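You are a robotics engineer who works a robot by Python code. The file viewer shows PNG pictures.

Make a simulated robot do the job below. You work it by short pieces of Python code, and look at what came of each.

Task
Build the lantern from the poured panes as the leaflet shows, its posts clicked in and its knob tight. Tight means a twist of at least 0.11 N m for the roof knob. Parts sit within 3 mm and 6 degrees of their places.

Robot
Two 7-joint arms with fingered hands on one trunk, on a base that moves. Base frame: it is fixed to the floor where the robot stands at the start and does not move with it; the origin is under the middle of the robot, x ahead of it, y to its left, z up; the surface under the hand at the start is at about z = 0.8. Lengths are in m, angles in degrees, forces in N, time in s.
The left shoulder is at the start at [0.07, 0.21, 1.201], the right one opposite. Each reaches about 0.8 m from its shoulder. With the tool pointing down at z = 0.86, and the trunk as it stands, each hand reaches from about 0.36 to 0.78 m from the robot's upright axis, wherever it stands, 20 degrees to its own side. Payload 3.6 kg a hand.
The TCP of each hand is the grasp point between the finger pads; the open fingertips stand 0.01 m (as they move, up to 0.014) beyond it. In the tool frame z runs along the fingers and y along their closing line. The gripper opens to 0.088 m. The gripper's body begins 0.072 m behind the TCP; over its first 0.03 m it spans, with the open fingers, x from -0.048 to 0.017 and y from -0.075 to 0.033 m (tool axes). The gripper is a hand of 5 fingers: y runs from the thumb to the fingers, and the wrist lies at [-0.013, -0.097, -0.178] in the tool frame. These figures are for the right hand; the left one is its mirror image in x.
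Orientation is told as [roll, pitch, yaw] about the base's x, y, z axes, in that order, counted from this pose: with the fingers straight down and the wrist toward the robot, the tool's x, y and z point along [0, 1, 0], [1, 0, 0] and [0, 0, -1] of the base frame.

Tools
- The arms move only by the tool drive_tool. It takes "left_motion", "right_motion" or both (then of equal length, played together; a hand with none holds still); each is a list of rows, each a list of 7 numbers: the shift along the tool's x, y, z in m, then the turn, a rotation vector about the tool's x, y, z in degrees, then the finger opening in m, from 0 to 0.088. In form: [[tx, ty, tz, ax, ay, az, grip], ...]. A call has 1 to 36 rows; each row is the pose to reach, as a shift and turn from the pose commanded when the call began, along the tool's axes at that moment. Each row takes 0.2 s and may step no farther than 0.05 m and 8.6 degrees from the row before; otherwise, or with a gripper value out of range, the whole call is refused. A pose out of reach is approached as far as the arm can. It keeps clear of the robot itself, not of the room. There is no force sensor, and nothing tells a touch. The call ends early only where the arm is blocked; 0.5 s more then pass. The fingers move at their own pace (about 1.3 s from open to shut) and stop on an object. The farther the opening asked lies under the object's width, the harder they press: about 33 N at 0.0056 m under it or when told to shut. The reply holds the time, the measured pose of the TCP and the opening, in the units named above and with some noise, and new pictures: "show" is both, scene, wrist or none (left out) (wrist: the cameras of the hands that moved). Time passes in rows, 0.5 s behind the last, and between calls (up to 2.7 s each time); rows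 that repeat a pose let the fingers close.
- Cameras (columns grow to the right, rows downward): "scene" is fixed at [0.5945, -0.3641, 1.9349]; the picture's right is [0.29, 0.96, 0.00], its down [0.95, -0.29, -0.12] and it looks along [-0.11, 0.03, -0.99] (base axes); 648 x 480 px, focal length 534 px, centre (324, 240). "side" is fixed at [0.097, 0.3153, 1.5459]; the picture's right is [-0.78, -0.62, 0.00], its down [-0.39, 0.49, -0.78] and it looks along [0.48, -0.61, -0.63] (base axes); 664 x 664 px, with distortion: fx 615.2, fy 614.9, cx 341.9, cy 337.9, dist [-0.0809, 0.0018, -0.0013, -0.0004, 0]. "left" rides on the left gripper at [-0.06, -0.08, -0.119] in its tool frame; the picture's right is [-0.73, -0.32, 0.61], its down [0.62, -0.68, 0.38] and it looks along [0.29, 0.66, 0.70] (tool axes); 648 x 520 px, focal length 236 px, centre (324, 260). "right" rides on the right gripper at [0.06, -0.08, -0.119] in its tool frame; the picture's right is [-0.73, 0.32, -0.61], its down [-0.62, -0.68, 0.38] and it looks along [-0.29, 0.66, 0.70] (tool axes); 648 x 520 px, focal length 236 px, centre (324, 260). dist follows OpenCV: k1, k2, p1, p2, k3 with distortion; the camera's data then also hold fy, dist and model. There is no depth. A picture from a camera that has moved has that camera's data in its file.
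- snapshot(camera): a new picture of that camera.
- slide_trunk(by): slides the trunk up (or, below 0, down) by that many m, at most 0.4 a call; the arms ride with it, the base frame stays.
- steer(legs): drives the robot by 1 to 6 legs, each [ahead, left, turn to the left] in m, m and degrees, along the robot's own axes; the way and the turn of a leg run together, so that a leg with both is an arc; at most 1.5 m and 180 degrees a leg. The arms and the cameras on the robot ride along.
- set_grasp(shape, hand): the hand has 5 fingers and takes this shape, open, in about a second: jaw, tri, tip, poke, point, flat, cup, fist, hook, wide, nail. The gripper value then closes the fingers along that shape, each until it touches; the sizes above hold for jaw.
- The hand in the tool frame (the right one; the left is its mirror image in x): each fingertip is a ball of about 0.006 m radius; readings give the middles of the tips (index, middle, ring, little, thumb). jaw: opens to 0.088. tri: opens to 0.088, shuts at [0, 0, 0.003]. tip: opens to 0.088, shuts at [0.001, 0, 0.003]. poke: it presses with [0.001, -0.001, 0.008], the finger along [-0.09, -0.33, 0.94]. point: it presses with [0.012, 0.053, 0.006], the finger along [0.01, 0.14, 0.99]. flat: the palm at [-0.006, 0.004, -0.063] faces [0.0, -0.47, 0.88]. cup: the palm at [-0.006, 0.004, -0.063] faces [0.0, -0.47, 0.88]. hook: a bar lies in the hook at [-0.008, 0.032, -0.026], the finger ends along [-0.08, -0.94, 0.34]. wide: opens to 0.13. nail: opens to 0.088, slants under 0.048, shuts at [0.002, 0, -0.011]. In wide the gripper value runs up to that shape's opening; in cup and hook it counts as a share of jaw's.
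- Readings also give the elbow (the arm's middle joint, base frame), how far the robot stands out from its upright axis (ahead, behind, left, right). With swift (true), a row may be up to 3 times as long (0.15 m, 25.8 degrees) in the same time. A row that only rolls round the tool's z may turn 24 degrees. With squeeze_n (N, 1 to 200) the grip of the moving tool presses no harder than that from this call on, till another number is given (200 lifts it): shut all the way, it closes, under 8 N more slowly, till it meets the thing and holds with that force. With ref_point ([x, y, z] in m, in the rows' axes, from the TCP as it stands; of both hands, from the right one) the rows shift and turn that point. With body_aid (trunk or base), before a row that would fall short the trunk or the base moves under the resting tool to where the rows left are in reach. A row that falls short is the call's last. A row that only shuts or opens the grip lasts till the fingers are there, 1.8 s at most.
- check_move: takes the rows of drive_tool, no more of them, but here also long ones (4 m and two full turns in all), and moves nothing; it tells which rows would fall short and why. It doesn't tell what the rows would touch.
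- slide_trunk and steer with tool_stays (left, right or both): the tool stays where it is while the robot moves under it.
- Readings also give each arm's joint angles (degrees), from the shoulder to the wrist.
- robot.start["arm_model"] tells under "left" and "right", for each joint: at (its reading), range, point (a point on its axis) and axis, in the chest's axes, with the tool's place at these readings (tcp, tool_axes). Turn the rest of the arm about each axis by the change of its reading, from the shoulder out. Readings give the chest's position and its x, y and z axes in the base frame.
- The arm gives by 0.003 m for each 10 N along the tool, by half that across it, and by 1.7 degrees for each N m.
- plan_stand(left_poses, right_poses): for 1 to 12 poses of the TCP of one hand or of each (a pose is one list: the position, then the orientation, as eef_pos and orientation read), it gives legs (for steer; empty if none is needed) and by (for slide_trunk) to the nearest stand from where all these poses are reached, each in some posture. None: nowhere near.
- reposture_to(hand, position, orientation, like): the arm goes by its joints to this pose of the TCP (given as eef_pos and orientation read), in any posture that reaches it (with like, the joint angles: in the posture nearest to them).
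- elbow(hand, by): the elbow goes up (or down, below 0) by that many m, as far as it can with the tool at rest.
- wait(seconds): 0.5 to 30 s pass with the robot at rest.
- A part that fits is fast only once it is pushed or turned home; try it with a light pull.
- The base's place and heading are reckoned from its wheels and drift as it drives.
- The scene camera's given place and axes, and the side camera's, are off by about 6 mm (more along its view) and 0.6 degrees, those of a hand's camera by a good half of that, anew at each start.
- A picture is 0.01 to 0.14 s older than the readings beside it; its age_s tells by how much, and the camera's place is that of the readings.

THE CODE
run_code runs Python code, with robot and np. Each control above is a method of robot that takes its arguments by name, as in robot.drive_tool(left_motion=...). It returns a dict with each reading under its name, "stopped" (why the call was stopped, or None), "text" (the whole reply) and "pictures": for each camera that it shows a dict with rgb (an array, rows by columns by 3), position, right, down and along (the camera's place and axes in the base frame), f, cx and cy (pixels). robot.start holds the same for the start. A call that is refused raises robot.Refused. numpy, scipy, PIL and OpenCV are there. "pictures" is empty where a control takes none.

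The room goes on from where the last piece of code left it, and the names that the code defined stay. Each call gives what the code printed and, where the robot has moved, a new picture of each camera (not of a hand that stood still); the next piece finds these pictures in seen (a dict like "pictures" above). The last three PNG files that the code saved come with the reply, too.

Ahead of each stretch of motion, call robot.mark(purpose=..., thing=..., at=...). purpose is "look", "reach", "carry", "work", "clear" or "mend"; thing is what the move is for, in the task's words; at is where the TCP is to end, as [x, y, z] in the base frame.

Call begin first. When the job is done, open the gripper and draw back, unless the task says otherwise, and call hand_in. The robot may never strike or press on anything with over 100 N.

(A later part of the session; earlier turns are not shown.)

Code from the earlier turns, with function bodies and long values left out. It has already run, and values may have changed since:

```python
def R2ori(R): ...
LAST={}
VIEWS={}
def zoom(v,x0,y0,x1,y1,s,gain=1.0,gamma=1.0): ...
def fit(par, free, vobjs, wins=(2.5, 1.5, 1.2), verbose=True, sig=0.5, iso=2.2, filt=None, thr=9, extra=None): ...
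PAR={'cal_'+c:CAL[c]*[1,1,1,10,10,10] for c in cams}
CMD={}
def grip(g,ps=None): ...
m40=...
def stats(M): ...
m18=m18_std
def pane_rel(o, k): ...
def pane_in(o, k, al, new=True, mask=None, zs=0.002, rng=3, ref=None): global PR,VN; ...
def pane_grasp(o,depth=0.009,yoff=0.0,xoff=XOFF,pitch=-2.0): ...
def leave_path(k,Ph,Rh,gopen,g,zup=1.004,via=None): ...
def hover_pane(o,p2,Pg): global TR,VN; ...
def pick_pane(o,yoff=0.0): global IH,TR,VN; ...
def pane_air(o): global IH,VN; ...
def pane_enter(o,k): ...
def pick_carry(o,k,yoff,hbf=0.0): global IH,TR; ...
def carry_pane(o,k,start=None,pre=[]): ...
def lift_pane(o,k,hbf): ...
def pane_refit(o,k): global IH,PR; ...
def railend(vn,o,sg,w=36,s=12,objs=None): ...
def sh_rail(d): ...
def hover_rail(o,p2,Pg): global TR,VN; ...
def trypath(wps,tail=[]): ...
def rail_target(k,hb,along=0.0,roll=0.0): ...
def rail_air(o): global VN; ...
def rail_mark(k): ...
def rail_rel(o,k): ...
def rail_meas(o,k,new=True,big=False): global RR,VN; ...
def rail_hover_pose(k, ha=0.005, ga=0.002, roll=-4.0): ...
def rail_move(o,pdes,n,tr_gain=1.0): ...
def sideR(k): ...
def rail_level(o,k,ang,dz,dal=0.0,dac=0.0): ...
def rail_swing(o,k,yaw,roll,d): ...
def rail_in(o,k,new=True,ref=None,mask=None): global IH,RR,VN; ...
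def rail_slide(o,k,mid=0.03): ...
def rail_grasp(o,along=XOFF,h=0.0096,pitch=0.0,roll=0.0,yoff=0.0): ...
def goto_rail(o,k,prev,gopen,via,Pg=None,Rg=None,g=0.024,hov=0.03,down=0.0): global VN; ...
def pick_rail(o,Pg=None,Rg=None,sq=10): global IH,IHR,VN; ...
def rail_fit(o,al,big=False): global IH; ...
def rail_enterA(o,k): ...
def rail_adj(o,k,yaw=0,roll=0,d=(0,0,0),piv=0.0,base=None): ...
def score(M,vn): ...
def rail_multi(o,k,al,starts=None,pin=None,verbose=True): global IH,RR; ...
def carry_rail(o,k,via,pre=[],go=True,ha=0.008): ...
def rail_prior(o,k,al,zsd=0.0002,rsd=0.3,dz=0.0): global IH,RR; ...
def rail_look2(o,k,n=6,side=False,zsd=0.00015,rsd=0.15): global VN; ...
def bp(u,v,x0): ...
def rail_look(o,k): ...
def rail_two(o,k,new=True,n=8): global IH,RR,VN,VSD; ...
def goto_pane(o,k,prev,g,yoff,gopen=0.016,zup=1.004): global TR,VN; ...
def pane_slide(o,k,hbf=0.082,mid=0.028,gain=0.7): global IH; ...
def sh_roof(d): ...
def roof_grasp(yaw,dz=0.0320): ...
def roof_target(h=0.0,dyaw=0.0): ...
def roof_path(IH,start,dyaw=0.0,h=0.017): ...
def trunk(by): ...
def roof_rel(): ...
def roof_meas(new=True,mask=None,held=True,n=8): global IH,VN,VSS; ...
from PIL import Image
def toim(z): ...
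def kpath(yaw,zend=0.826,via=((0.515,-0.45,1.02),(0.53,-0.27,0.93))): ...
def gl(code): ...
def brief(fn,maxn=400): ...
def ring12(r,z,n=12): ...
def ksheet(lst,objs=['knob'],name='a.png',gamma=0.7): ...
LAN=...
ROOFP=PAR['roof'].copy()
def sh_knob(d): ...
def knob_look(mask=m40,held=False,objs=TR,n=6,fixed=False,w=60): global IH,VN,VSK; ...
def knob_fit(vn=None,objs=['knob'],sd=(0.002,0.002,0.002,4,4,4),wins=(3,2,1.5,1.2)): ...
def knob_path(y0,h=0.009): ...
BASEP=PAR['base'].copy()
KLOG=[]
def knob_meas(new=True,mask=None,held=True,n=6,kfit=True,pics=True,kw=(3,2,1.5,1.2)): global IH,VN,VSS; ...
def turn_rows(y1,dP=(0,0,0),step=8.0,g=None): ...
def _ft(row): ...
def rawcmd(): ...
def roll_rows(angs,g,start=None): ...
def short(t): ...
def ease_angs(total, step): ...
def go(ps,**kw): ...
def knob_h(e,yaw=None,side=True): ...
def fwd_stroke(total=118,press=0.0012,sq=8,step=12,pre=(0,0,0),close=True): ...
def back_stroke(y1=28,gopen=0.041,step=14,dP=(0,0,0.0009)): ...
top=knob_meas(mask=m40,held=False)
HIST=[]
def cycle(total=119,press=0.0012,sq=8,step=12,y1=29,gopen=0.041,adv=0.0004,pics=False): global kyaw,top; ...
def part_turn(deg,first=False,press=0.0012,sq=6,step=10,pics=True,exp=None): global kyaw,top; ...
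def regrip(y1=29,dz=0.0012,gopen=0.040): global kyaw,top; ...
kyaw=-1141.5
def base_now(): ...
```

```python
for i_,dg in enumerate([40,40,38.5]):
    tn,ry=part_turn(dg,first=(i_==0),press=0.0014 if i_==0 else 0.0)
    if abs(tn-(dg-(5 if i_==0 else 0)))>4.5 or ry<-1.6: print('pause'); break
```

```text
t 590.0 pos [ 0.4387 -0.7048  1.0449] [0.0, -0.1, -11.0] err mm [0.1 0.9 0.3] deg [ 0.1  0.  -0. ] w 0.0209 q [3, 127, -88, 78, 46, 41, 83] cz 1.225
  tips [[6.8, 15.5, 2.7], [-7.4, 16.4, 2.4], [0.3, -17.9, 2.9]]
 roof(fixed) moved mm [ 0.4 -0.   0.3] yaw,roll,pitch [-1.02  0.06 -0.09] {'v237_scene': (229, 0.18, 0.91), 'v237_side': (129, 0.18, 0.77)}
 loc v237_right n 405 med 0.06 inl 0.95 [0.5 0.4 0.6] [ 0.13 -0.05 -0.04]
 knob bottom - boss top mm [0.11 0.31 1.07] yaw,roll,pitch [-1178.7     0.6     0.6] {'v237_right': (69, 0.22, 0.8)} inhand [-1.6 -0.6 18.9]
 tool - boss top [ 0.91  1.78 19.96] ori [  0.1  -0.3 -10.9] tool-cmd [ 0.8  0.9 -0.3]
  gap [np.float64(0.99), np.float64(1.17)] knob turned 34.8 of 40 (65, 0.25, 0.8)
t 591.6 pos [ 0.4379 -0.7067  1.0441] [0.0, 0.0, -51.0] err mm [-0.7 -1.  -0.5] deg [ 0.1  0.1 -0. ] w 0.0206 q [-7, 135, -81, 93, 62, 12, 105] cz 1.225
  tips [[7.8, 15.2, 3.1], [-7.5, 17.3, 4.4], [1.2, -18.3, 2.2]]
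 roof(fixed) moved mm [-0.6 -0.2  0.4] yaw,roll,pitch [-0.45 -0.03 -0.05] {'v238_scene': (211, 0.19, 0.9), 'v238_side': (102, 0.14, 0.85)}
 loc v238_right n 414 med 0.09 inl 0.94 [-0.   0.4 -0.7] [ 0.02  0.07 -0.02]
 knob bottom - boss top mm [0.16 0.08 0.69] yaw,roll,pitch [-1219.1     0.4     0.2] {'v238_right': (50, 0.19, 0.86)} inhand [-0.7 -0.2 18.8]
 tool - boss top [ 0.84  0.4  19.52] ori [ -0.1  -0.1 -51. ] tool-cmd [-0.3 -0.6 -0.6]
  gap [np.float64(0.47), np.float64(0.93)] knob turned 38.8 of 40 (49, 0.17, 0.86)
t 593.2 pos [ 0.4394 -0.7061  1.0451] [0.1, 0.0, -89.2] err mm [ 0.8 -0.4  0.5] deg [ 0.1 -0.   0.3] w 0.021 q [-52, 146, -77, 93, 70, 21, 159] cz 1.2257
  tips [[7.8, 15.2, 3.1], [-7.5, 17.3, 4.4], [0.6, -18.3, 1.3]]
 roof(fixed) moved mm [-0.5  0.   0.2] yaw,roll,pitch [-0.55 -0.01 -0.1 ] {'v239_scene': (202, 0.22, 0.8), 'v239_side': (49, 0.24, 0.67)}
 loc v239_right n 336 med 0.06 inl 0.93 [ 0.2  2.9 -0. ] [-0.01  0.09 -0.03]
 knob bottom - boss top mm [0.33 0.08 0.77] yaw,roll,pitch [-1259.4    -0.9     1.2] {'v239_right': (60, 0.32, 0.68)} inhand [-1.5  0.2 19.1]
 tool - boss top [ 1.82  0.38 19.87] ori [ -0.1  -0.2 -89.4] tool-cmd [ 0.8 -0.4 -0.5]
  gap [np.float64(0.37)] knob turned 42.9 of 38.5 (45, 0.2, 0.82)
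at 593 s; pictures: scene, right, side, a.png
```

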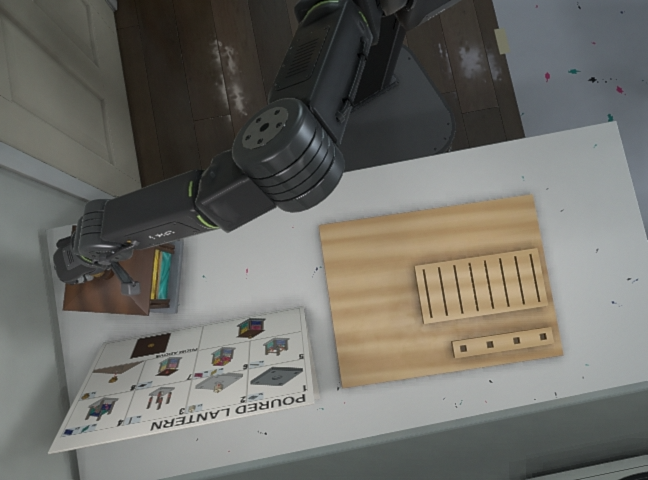

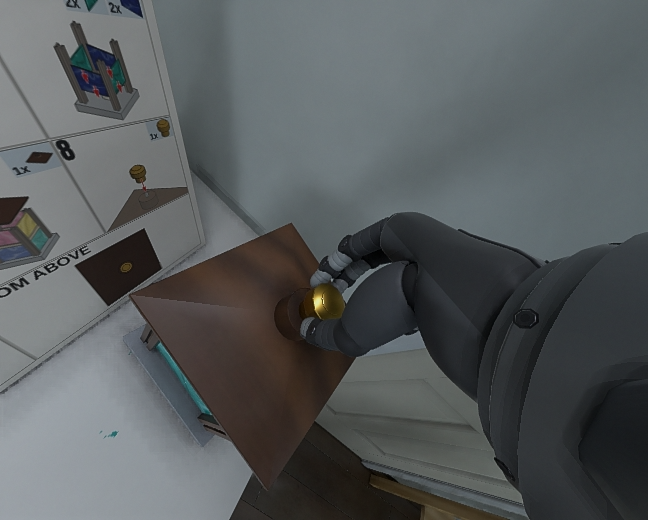

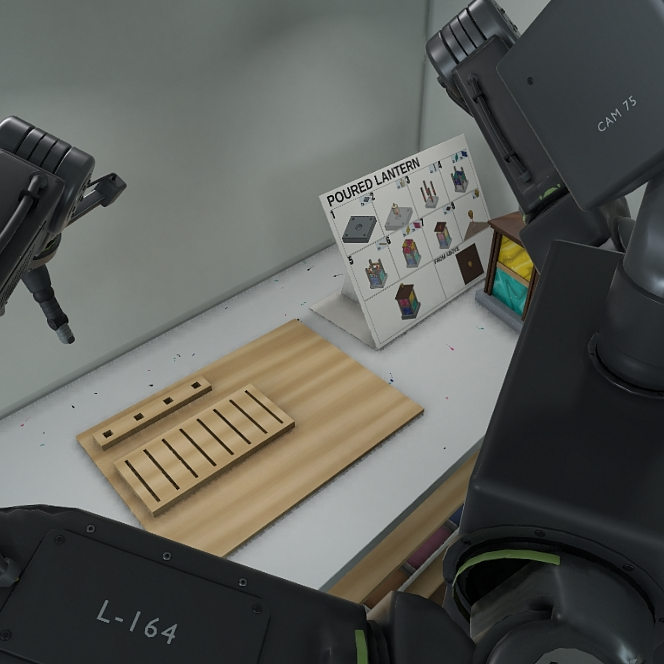

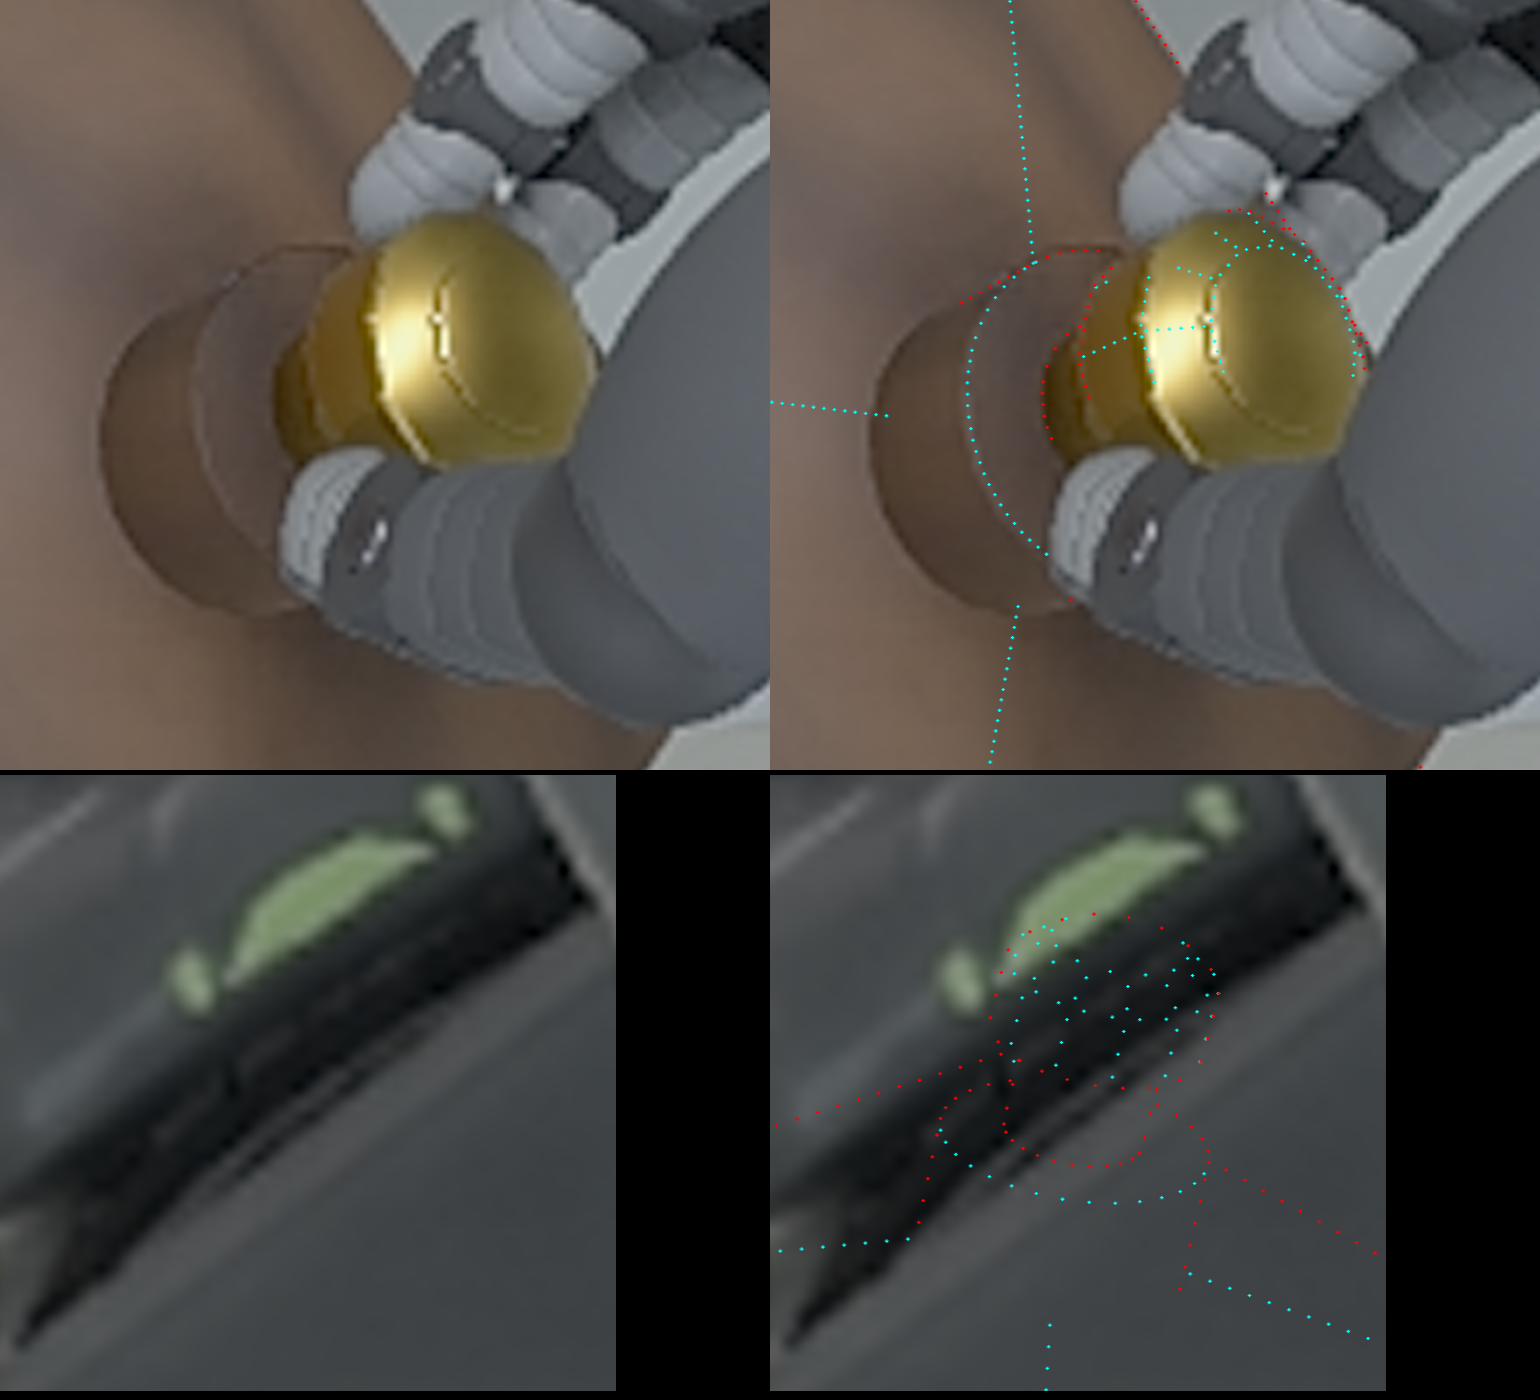

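```python
kyaw=-1259.5
regrip(dz=0.0016)
```

```text
t 597.1 pos [ 0.4376 -0.7063  1.0468] [-0.1, 0.1, 28.9] err mm [-1.  -0.6  0.6] deg [-0.   0.1 -0.1] w 0.0399 q [2, 114, -87, 49, 32, 76, 67] cz 1.2262
 roof(fixed) moved mm [-0.3 -0.2  0.2] yaw,roll,pitch [-0.4   0.02 -0.21] {'v240_scene': (236, 0.17, 0.9), 'v240_side': (120, 0.16, 0.88)}
 loc v240_right n 319 med 0.06 inl 0.97 [-0.3 -0.2  0.5] [ 0.03  0.09 -0.08]
 knob bottom - boss top mm [-0.11  0.27  0.75] yaw,roll,pitch [-1262.7    -0.2    -0.1] {'v240_right': (98, 0.28, 0.65)} inhand [-0.4 -1.1 21.2]
 tool - boss top [ 0.62  1.26 21.94] ori [-0.3 -0.  28.9] tool-cmd [-0.3  0.2 -0. ]
  gap 0.45 1.12 knob yaw -1265.8 since last regrip 122.1 (103, 0.25, 0.75) (55, 0.18, 0.82)
at 597 s; pictures: scene, right, side, a.png
```

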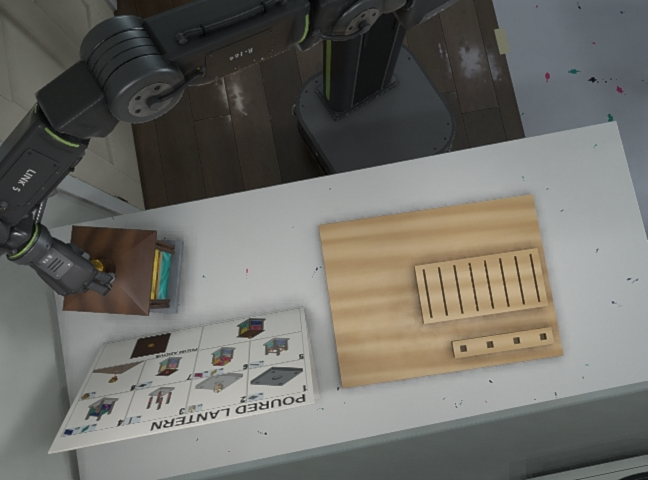

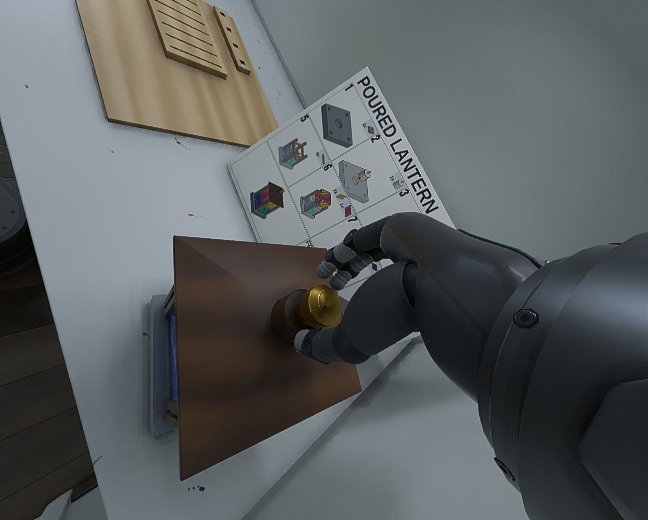

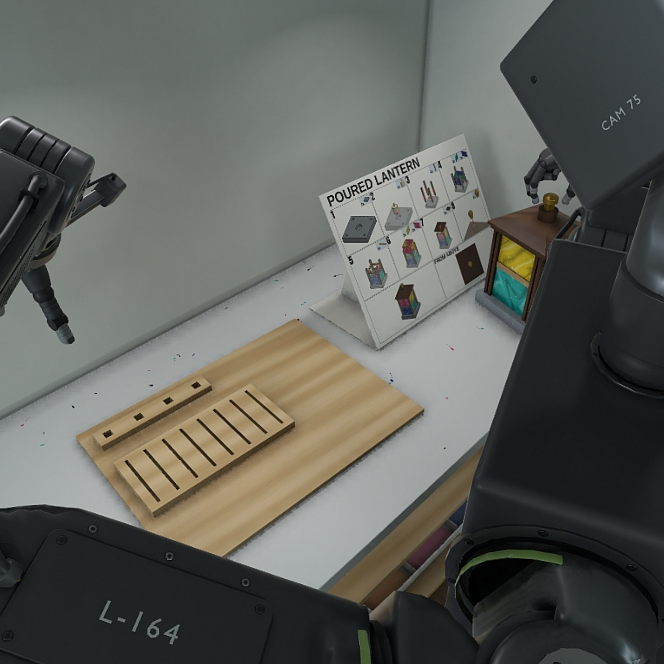

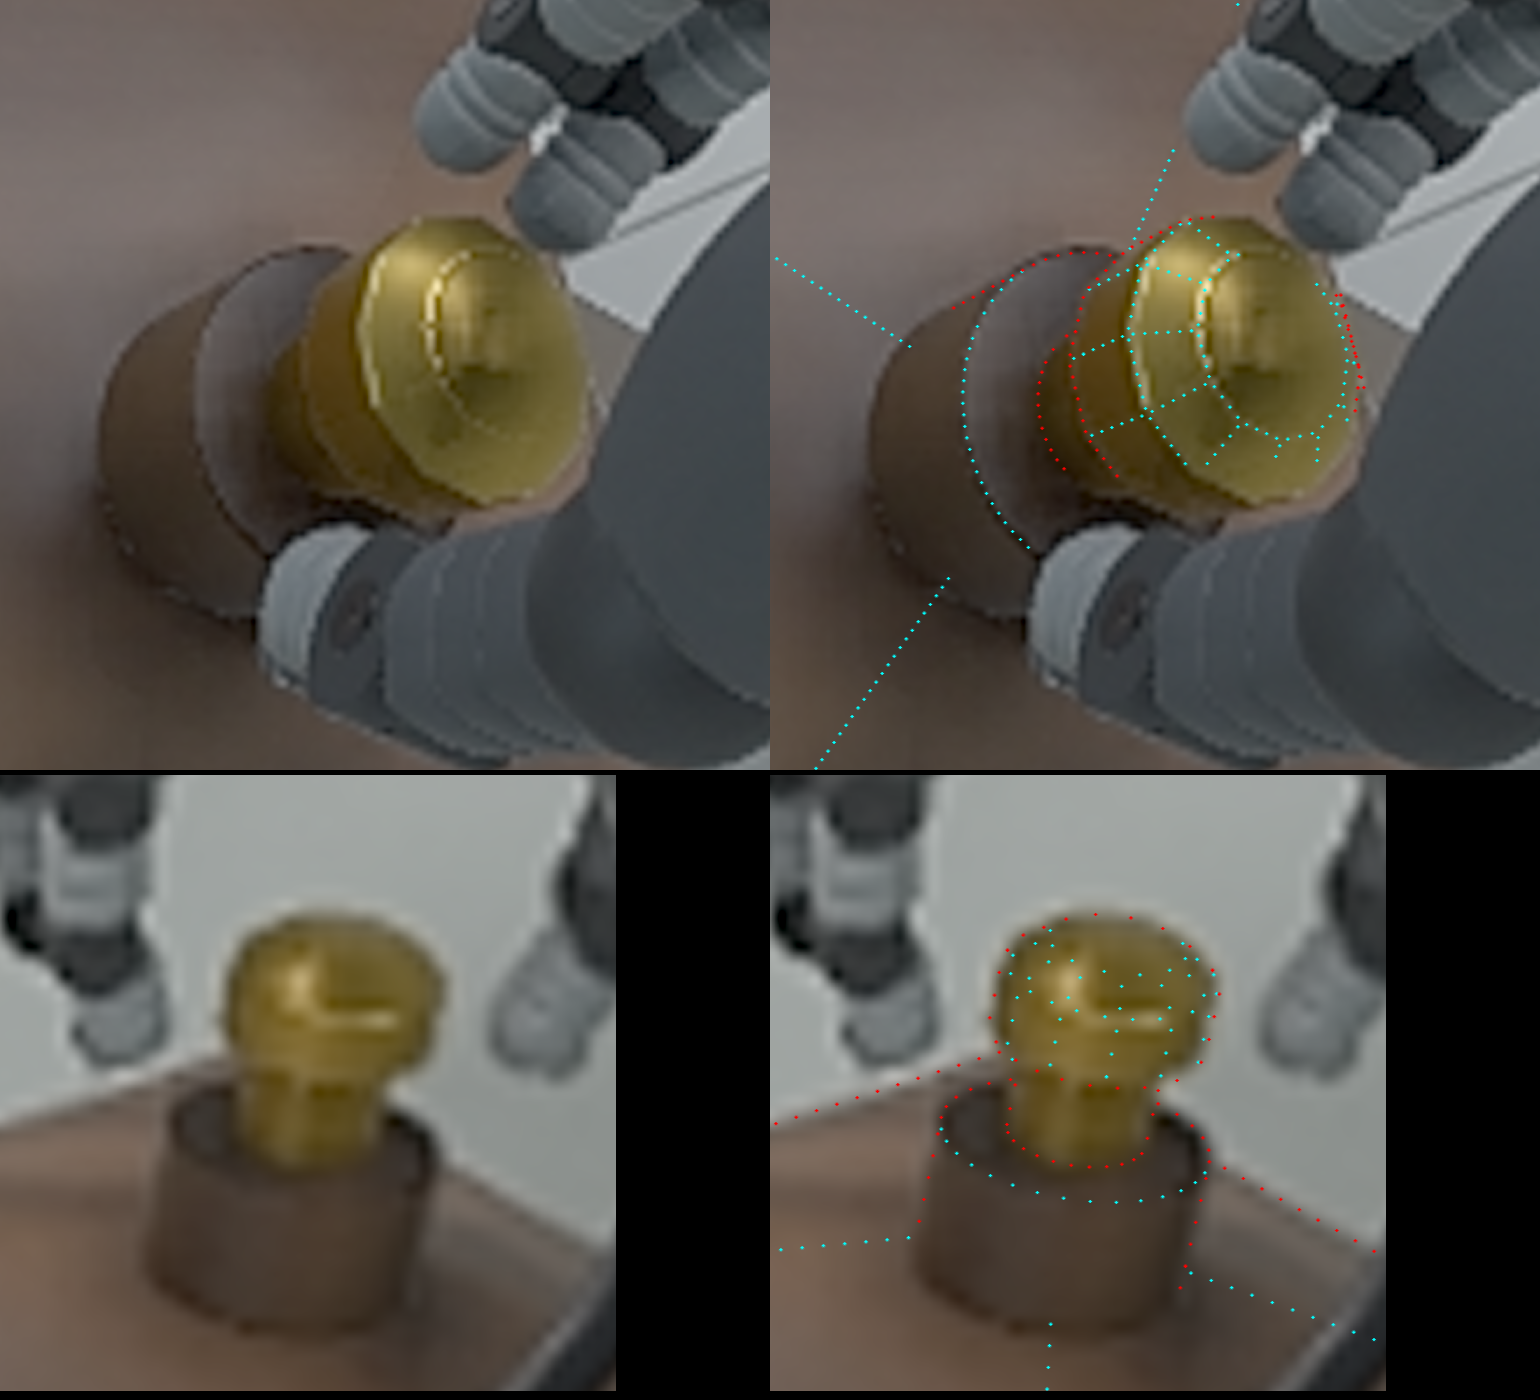

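```python
def yaw_scan(e):
    sv_r=PAR['roof'].copy(); sv_k=PAR['knob'].copy(); PAR['roof']=e['roof'].copy(); al=LAN+['knob']; out=[]
    for yw in np.arange(0,30,3.0):
        PAR['knob']=np.r_[e['knob'][:3],yw,0,0]
        M,SD=fit(PAR,{'knob':([0,1,2],None,[0.0005,0.0005,0.0005])},{e['vn']:(['knob'],al)},wins=(1.5,1.2),verbose=False,thr=4)
        r=np.abs(M[e['vn']]['r']); out.append(np.sum(np.exp(-(r/0.35)**2)))
    PAR['roof']=sv_r; PAR['knob']=sv_k
    return np.array(out)
sel=[e for e in KLOG if int(e['vn'][1:4])>=230]
sheet=Image.new('RGB',(1600,1200))
from PIL import ImageDraw
for i,e in enumerate(sel):
    s=yaw_scan(e); hy=R2ori(e['Rt'])[2]
    ang=np.arange(0,30,3.0)*np.pi/15; ph=np.degrees(np.arctan2((s*np.sin(ang)).sum(),(s*np.cos(ang)).sum()))/12%30
    print(e['vn'],'hand %.0f'%hy,np.round(s).astype(int),'knob mod30 %.1f'%ph,'rel hand %.1f'%((ph-hy)%30),'roof yaw %.2f'%(e['roof'][3]-ROOFP[3]))
    z=toim(zoom(VIEWS[e['vn']],292,272,352,332,7,gamma=0.6)).resize((400,400),Image.BICUBIC); ImageDraw.Draw(z).text((5,5),e['vn']+' %.0f'%hy,fill=(255,255,0))
    sheet.paste(z,((i%4)*400,(i//4)*400))
sheet.save('a.png')
```

```text
Traceback (most recent call last):
  File "code310", line 13, in <module>
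    s=yaw_scan(e); hy=R2ori(e['Rt'])[2]
  File "code310", line 6, in yaw_scan
    r=np.abs(M[e['vn']]['r']); out.append(np.sum(np.exp(-(r/0.35)**2)))
             ~~~~~~~~~~^^^^^
TypeError: list indices must be integers or slices, not str
at 597 s; pictures: none, as the robot has not moved
```

```python
brief(stats)
def resid(M):
    m=M[0]
    if isinstance(m,dict): return np.abs(np.concatenate([np.atleast_1d(x['r']) for x in M]))
    for x in m:
        if isinstance(x,dict) and 'r' in x: return np.abs(x['r'])
def yaw_scan(e):
    sv_r=PAR['roof'].copy(); sv_k=PAR['knob'].copy(); PAR['roof']=e['roof'].copy(); al=LAN+['knob']; out=[]
    for yw in np.arange(0,30,3.0):
        PAR['knob']=np.r_[e['knob'][:3],yw,0,0]
        M,SD=fit(PAR,{'knob':([0,1,2],None,[0.0005,0.0005,0.0005])},{e['vn']:(['knob'],al)},wins=(1.5,1.2),verbose=False,thr=4)
        r=resid(M); out.append(np.sum(np.exp(-(r/0.35)**2)))
    PAR['roof']=sv_r; PAR['knob']=sv_k
    return np.array(out)
sheet=Image.new('RGB',(1600,1200))
for i,e in enumerate(sel):
    s=yaw_scan(e); hy=R2ori(e['Rt'])[2]
    ang=np.arange(0,30,3.0)*np.pi/15; ph=np.degrees(np.arctan2((s*np.sin(ang)).sum(),(s*np.cos(ang)).sum()))/12%30
    print(e['vn'],'hand %.0f'%hy,np.round(s).astype(int),'knob mod30 %.1f'%ph,'rel hand %.1f'%((ph-hy)%30),'roof yaw %.2f'%(e['roof'][3]-ROOFP[3]))
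    z=toim(zoom(VIEWS[e['vn']],292,272,352,332,7,gamma=0.6)).resize((400,400),Image.BICUBIC); ImageDraw.Draw(z).text((5,5),e['vn']+' %.0f'%hy,fill=(255,255,0))
    sheet.paste(z,((i%4)*400,(i//4)*400))
sheet.save('a.png')
```

```text
M items [call 0] [get_iter] vn v s [swap 4] [build_map 0] [swap 2] [get_iter] [for_iter to L6] [unpack_sequence 2] ->('vn', 'v') vn len v [call 1] round float np median np abs v [get_iter] s [swap 2] [build_list 0] [swap 2] [get_iter] [for_iter to L3] ->('s', 's') r [binary_subscr] [list_append 2] [jump_backward to L2] [end_for] [pop_top] [swap 2] ->s [call 1] [call 1] [call 1] 2 [call 2] round float np mean np abs v [get_iter] s [swap 2] [build_list 0] [swap 2] [get_iter] [for_iter to L5] ->('s', 's') r [binary_subscr] [list_append 2] [jump_backward to L4] [end_for] [pop_top] [swap 2] ->s [call 1] 0.5 [compare_op <] [call 1] [call 1] 2 [call 2] [build_tuple 3] [map_add 2] [jump_backward to L1] [end_for] [pop_top] [swap 4] ->s ->v ->vn [return_value] 
 [swap 2] [pop_top] 
 [swap 2] ->s [reraise 0] 
 [swap 2] [pop_top] 
 [swap 2] ->s [reraise 0] 
 [swap 2] [pop_top] 
 [swap 4] ->s ->v ->vn [reraise 0]
Traceback (most recent call last):
  File "code311", line 17, in <module>
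    s=yaw_scan(e); hy=R2ori(e['Rt'])[2]
  File "code311", line 12, in yaw_scan
    r=resid(M); out.append(np.sum(np.exp(-(r/0.35)**2)))
  File "code311", line 3, in resid
    m=M[0]
      ~^^^
KeyError: 0
at 597 s; pictures: none, as the robot has not moved
```

```python
def resid(M): return np.abs([s['r'] for v in M.values() for s in v])
sheet=Image.new('RGB',(1600,1200))
for i,e in enumerate(sel):
    s=yaw_scan(e); hy=R2ori(e['Rt'])[2]
    ang=np.arange(0,30,3.0)*np.pi/15; ph=np.degrees(np.arctan2((s*np.sin(ang)).sum(),(s*np.cos(ang)).sum()))/12%30
    print(e['vn'],'hand %.0f'%hy,np.round(s).astype(int),'knob mod30 %.1f'%ph,'rel hand %.1f'%((ph-hy)%30),'roof yaw %.2f'%(e['roof'][3]-ROOFP[3]))
    z=toim(zoom(VIEWS[e['vn']],292,272,352,332,7,gamma=0.6)).resize((400,400),Image.BICUBIC); ImageDraw.Draw(z).text((5,5),e['vn']+' %.0f'%hy,fill=(255,255,0))
    sheet.paste(z,((i%4)*400,(i//4)*400))
sheet.save('a.png')
```

```text
v230_right hand 29 [43 38 49 49 45 54 44 41 42 38] knob mod30 12.1 rel hand 13.2 roof yaw -0.42
v231_right hand 29 [57 53 53 54 59 59 63 56 57 49] knob mod30 16.2 rel hand 17.2 roof yaw -0.94
v232_right hand 29 [61 55 50 48 42 54 52 53 56 58] knob mod30 26.8 rel hand 28.0 roof yaw -0.39
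v233_right hand -11 [31 27 34 28 32 28 25 27 28 29] knob mod30 5.5 rel hand 16.5 roof yaw -0.50
v234_right hand -51 [34 35 31 35 32 31 37 41 44 37] knob mod30 23.9 rel hand 14.7 roof yaw -0.91
v235_right hand -89 [27 26 23 30 25 26 28 27 32 29] knob mod30 23.7 rel hand 23.0 roof yaw -1.19
v236_right hand 29 [52 47 41 42 48 48 46 55 52 53] knob mod30 23.9 rel hand 24.9 roof yaw -1.08
v237_right hand -11 [32 29 30 23 22 27 30 33 34 28] knob mod30 25.2 rel hand 6.2 roof yaw -1.02
v238_right hand -51 [37 30 33 32 32 31 38 38 41 35] knob mod30 23.6 rel hand 14.6 roof yaw -0.45
v239_right hand -89 [27 24 25 21 21 26 28 28 35 28] knob mod30 23.8 rel hand 23.2 roof yaw -0.55
v240_right hand 29 [49 45 39 45 47 47 46 53 58 51] knob mod30 23.1 rel hand 24.2 roof yaw -0.40
at 597 s; pictures: a.png
```

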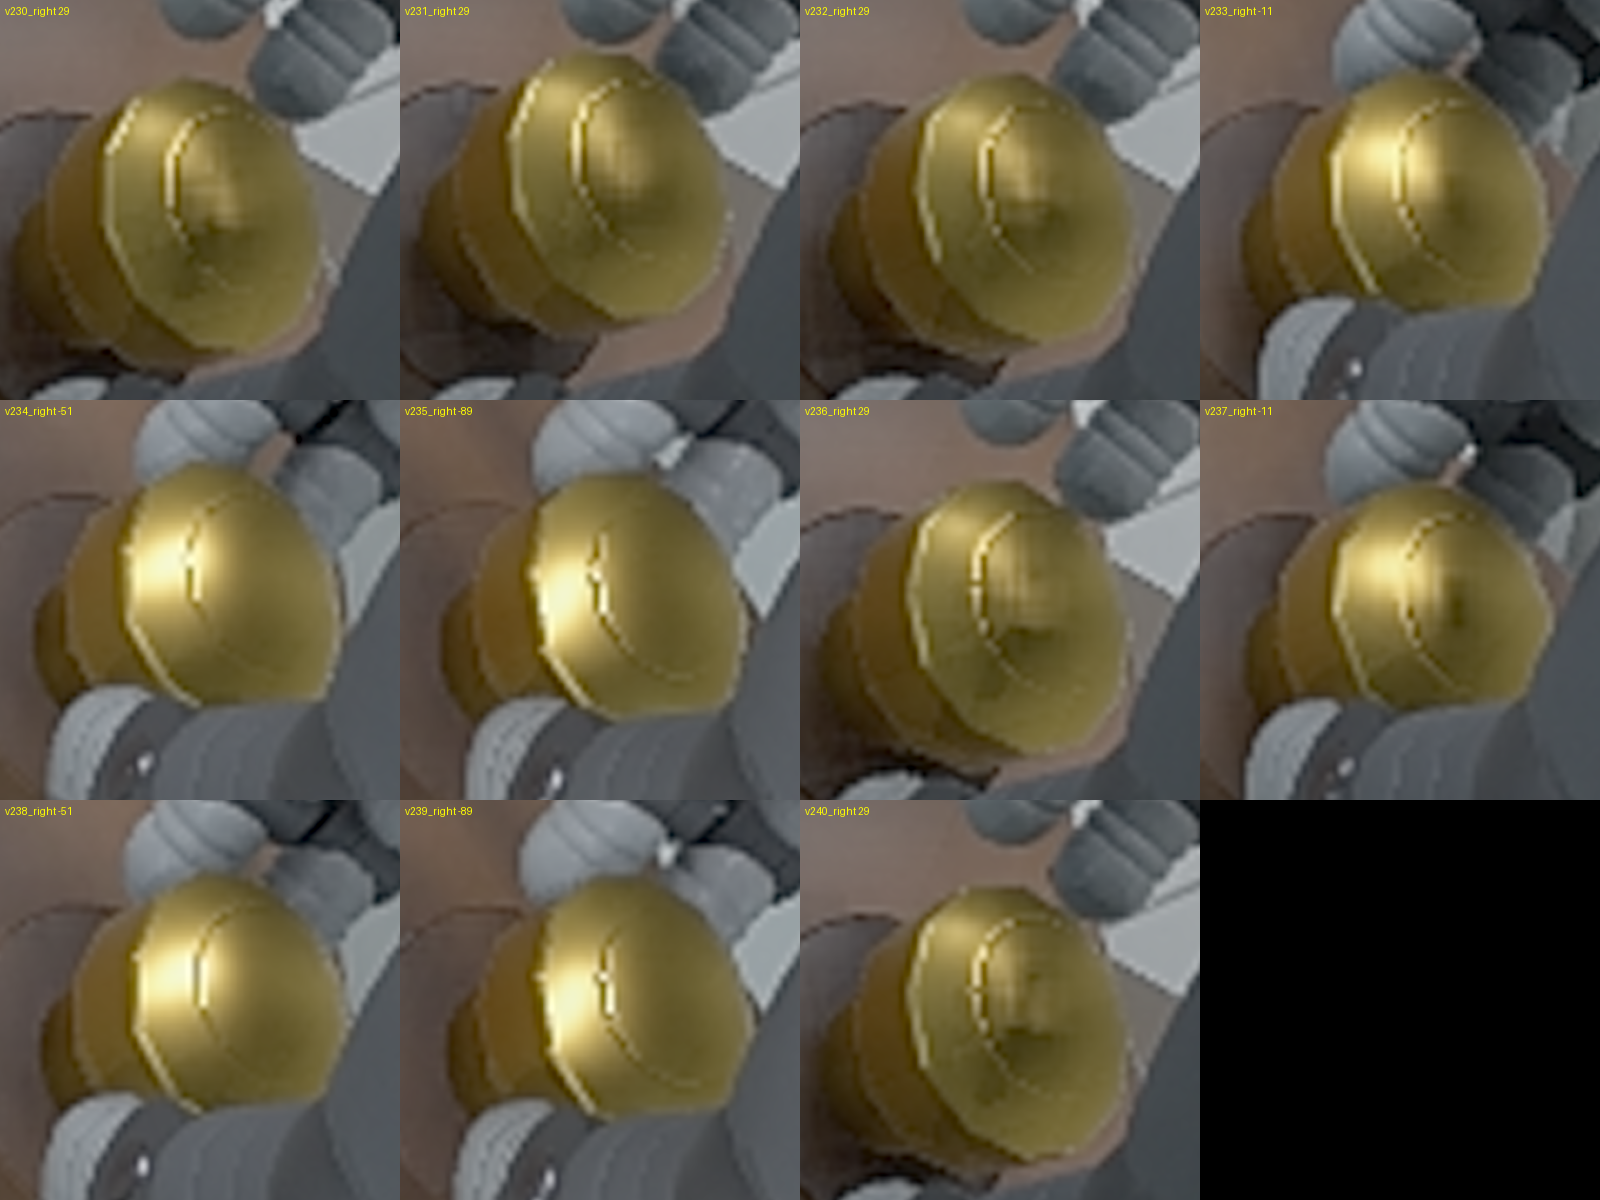

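```python
def yaw_phase(e):
    s=yaw_scan(e); ang=np.arange(0,30,3.0)*np.pi/15
    z_=(s*np.exp(1j*ang)).sum(); return np.degrees(np.angle(z_))/12%30, abs(z_)/s.sum()
def tight_step(deg,first=False,press=0.0,sq=15,step=5):
    global top
    c=CMD['right']; p=grip(0.0) if first else []
    s=dict(P=c['P']-[0,0,press],R=c['R'],g=0.0)
    p+=roll_rows(ease_angs(-deg,step),0.0,start=s)
    go(p,squeeze_n=sq)
    print('  tips',np.round(np.array(LAST['right_fingertips'])[[0,1,4]]*1000,1).tolist())
    e=KLOG[-1]
    PAR['knob']=np.r_[e['top']+[0,0,0.0008],23.8,0,0]
    top=knob_meas(mask=m18,held=False,n=10)
    ph,q=yaw_phase(KLOG[-1]); ry=KLOG[-1]['roof'][3]-ROOFP[3]; hy=R2ori(KLOG[-1]['Rt'])[2]
    print('  knob mod30 %.1f (q %.2f) rel roof %.1f rel hand %.1f; roof yaw %.2f; hand-cmd yaw %.2f'%(ph,q,(ph-ry)%30,(ph-hy)%30,ry,hy-R2ori(CMD['right']['R'])[2]))
    base_now()
tight_step(12,first=True,press=0.0012)
```

```text
t 599.4 pos [ 0.4387 -0.705   1.0468] [-0.1, -0.2, 17.2] err mm [0.1 0.7 1.8] deg [ 0.1 -0.1  0.2] w 0.0195 q [3, 118, -88, 59, 36, 66, 71] cz 1.2262
  tips [[8.8, 12.5, 3.2], [-8.0, 15.1, 3.0], [-3.5, -18.3, 2.2]]
 roof(fixed) moved mm [ 0.3 -0.4  0.3] yaw,roll,pitch [-0.62  0.09 -0.14] {'v241_scene': (231, 0.17, 0.94), 'v241_side': (130, 0.14, 0.85)}
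 loc v241_right n 345 med 0.08 inl 0.92 [ 0.1  0.7 -0.6] [ 0.13  0.09 -0.09]
 knob bottom - boss top mm [-0.54  0.33  0.95] yaw,roll,pitch [24.9  0.9  0.1] {'v241_right': (68, 0.14, 0.82)} inhand [-1.2 -1.6 20.1]
 tool - boss top [ 0.45  2.   21.08] ori [-0.2 -0.3 17.3] tool-cmd [0.1 0.8 0.4]
  knob mod30 2.1 (q 0.01) rel roof 2.7 rel hand 14.8; roof yaw -0.62; hand-cmd yaw 0.31
  base moved mm [ 0.17 -0.47] yaw 0.48 {'v241_scene': (118, 0.23, 0.73), 'v241_side': (105, 0.25, 0.81)}
at 599 s; pictures: scene, right, side, a.png
```

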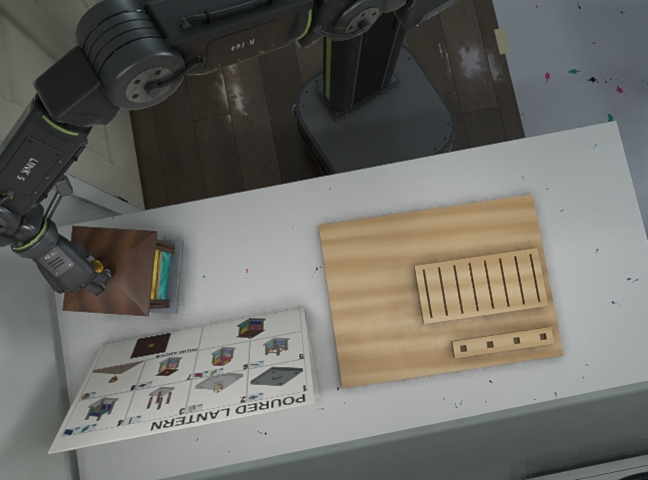

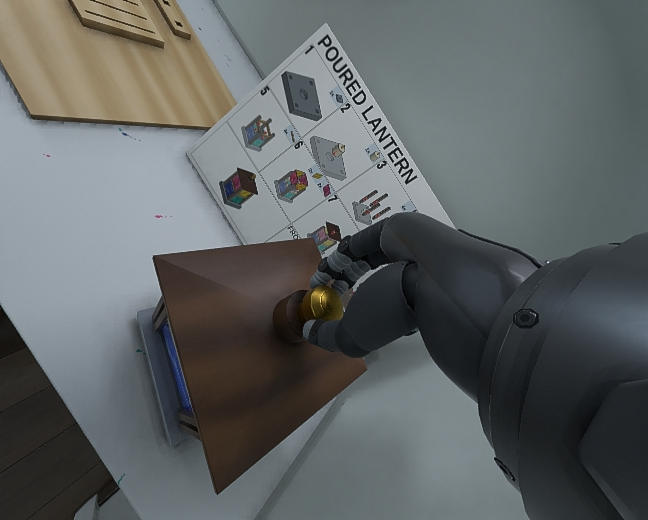

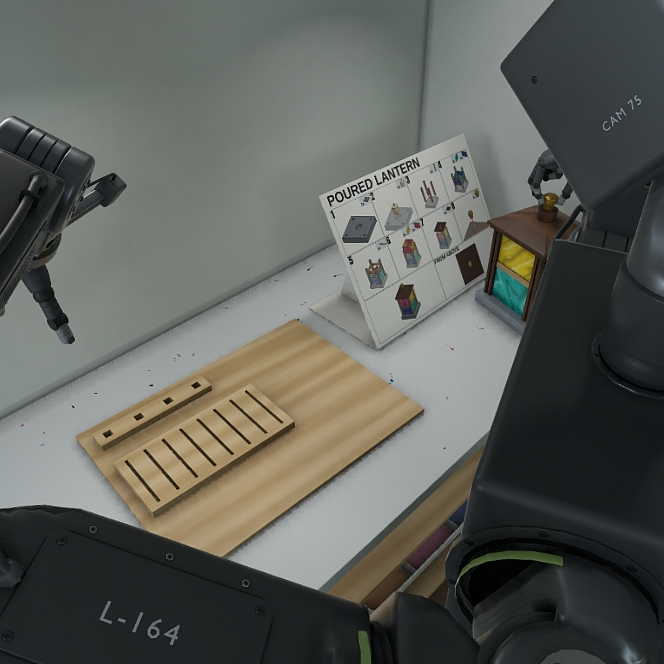

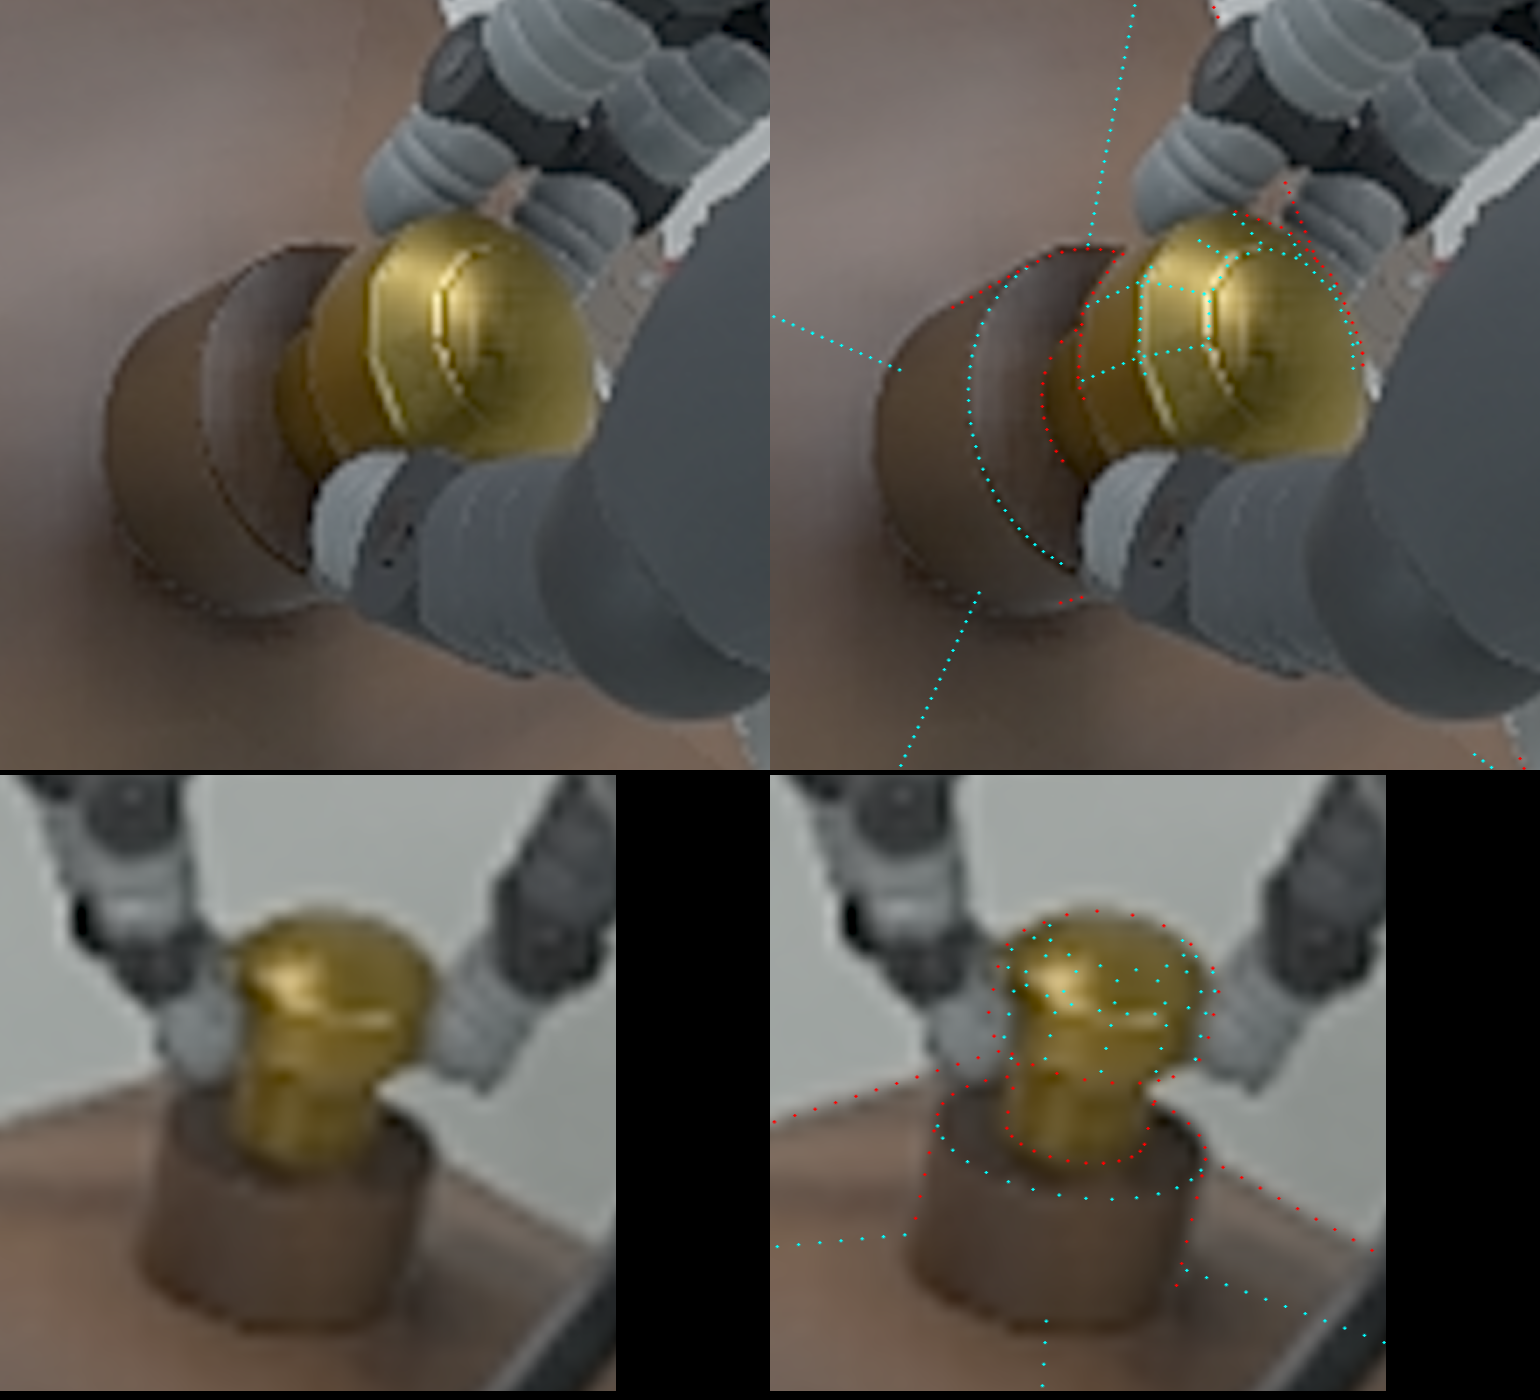

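```python
tight_step(12)
```

```text
t 600.6 pos [ 0.4377 -0.7058  1.0454] [0.0, -0.1, 5.5] err mm [-0.9 -0.1  0.4] deg [ 0.1 -0.   0.5] w 0.0193 q [3, 122, -89, 67, 41, 56, 76] cz 1.2256
  tips [[7.8, 14.2, 3.1], [-8.0, 15.1, 3.0], [-2.0, -17.8, 2.2]]
 roof(fixed) moved mm [ 0.4 -0.3  0.3] yaw,roll,pitch [-0.84  0.08 -0.14] {'v242_scene': (228, 0.18, 0.92), 'v242_side': (137, 0.15, 0.8)}
 loc v242_right n 381 med 0.04 inl 0.94 [-0.8  0.8 -0. ] [0.1  0.06 0.04]
 knob bottom - boss top mm [-0.26  0.32  0.85] yaw,roll,pitch [21.9  0.7  0.4] {'v242_right': (74, 0.17, 0.85)} inhand [-1.  -0.9 20.2]
 tool - boss top [ 0.48  1.34 21.04] ori [ 0.  -0.2  5.5] tool-cmd [0.3 0.2 0.4]
  knob mod30 21.7 (q 0.09) rel roof 22.5 rel hand 16.2; roof yaw -0.84; hand-cmd yaw 0.54
  base moved mm [ 0.2  -0.46] yaw 0.44 {'v242_scene': (120, 0.25, 0.72), 'v242_side': (101, 0.28, 0.79)}
at 601 s; pictures: scene, right, side, a.png
```

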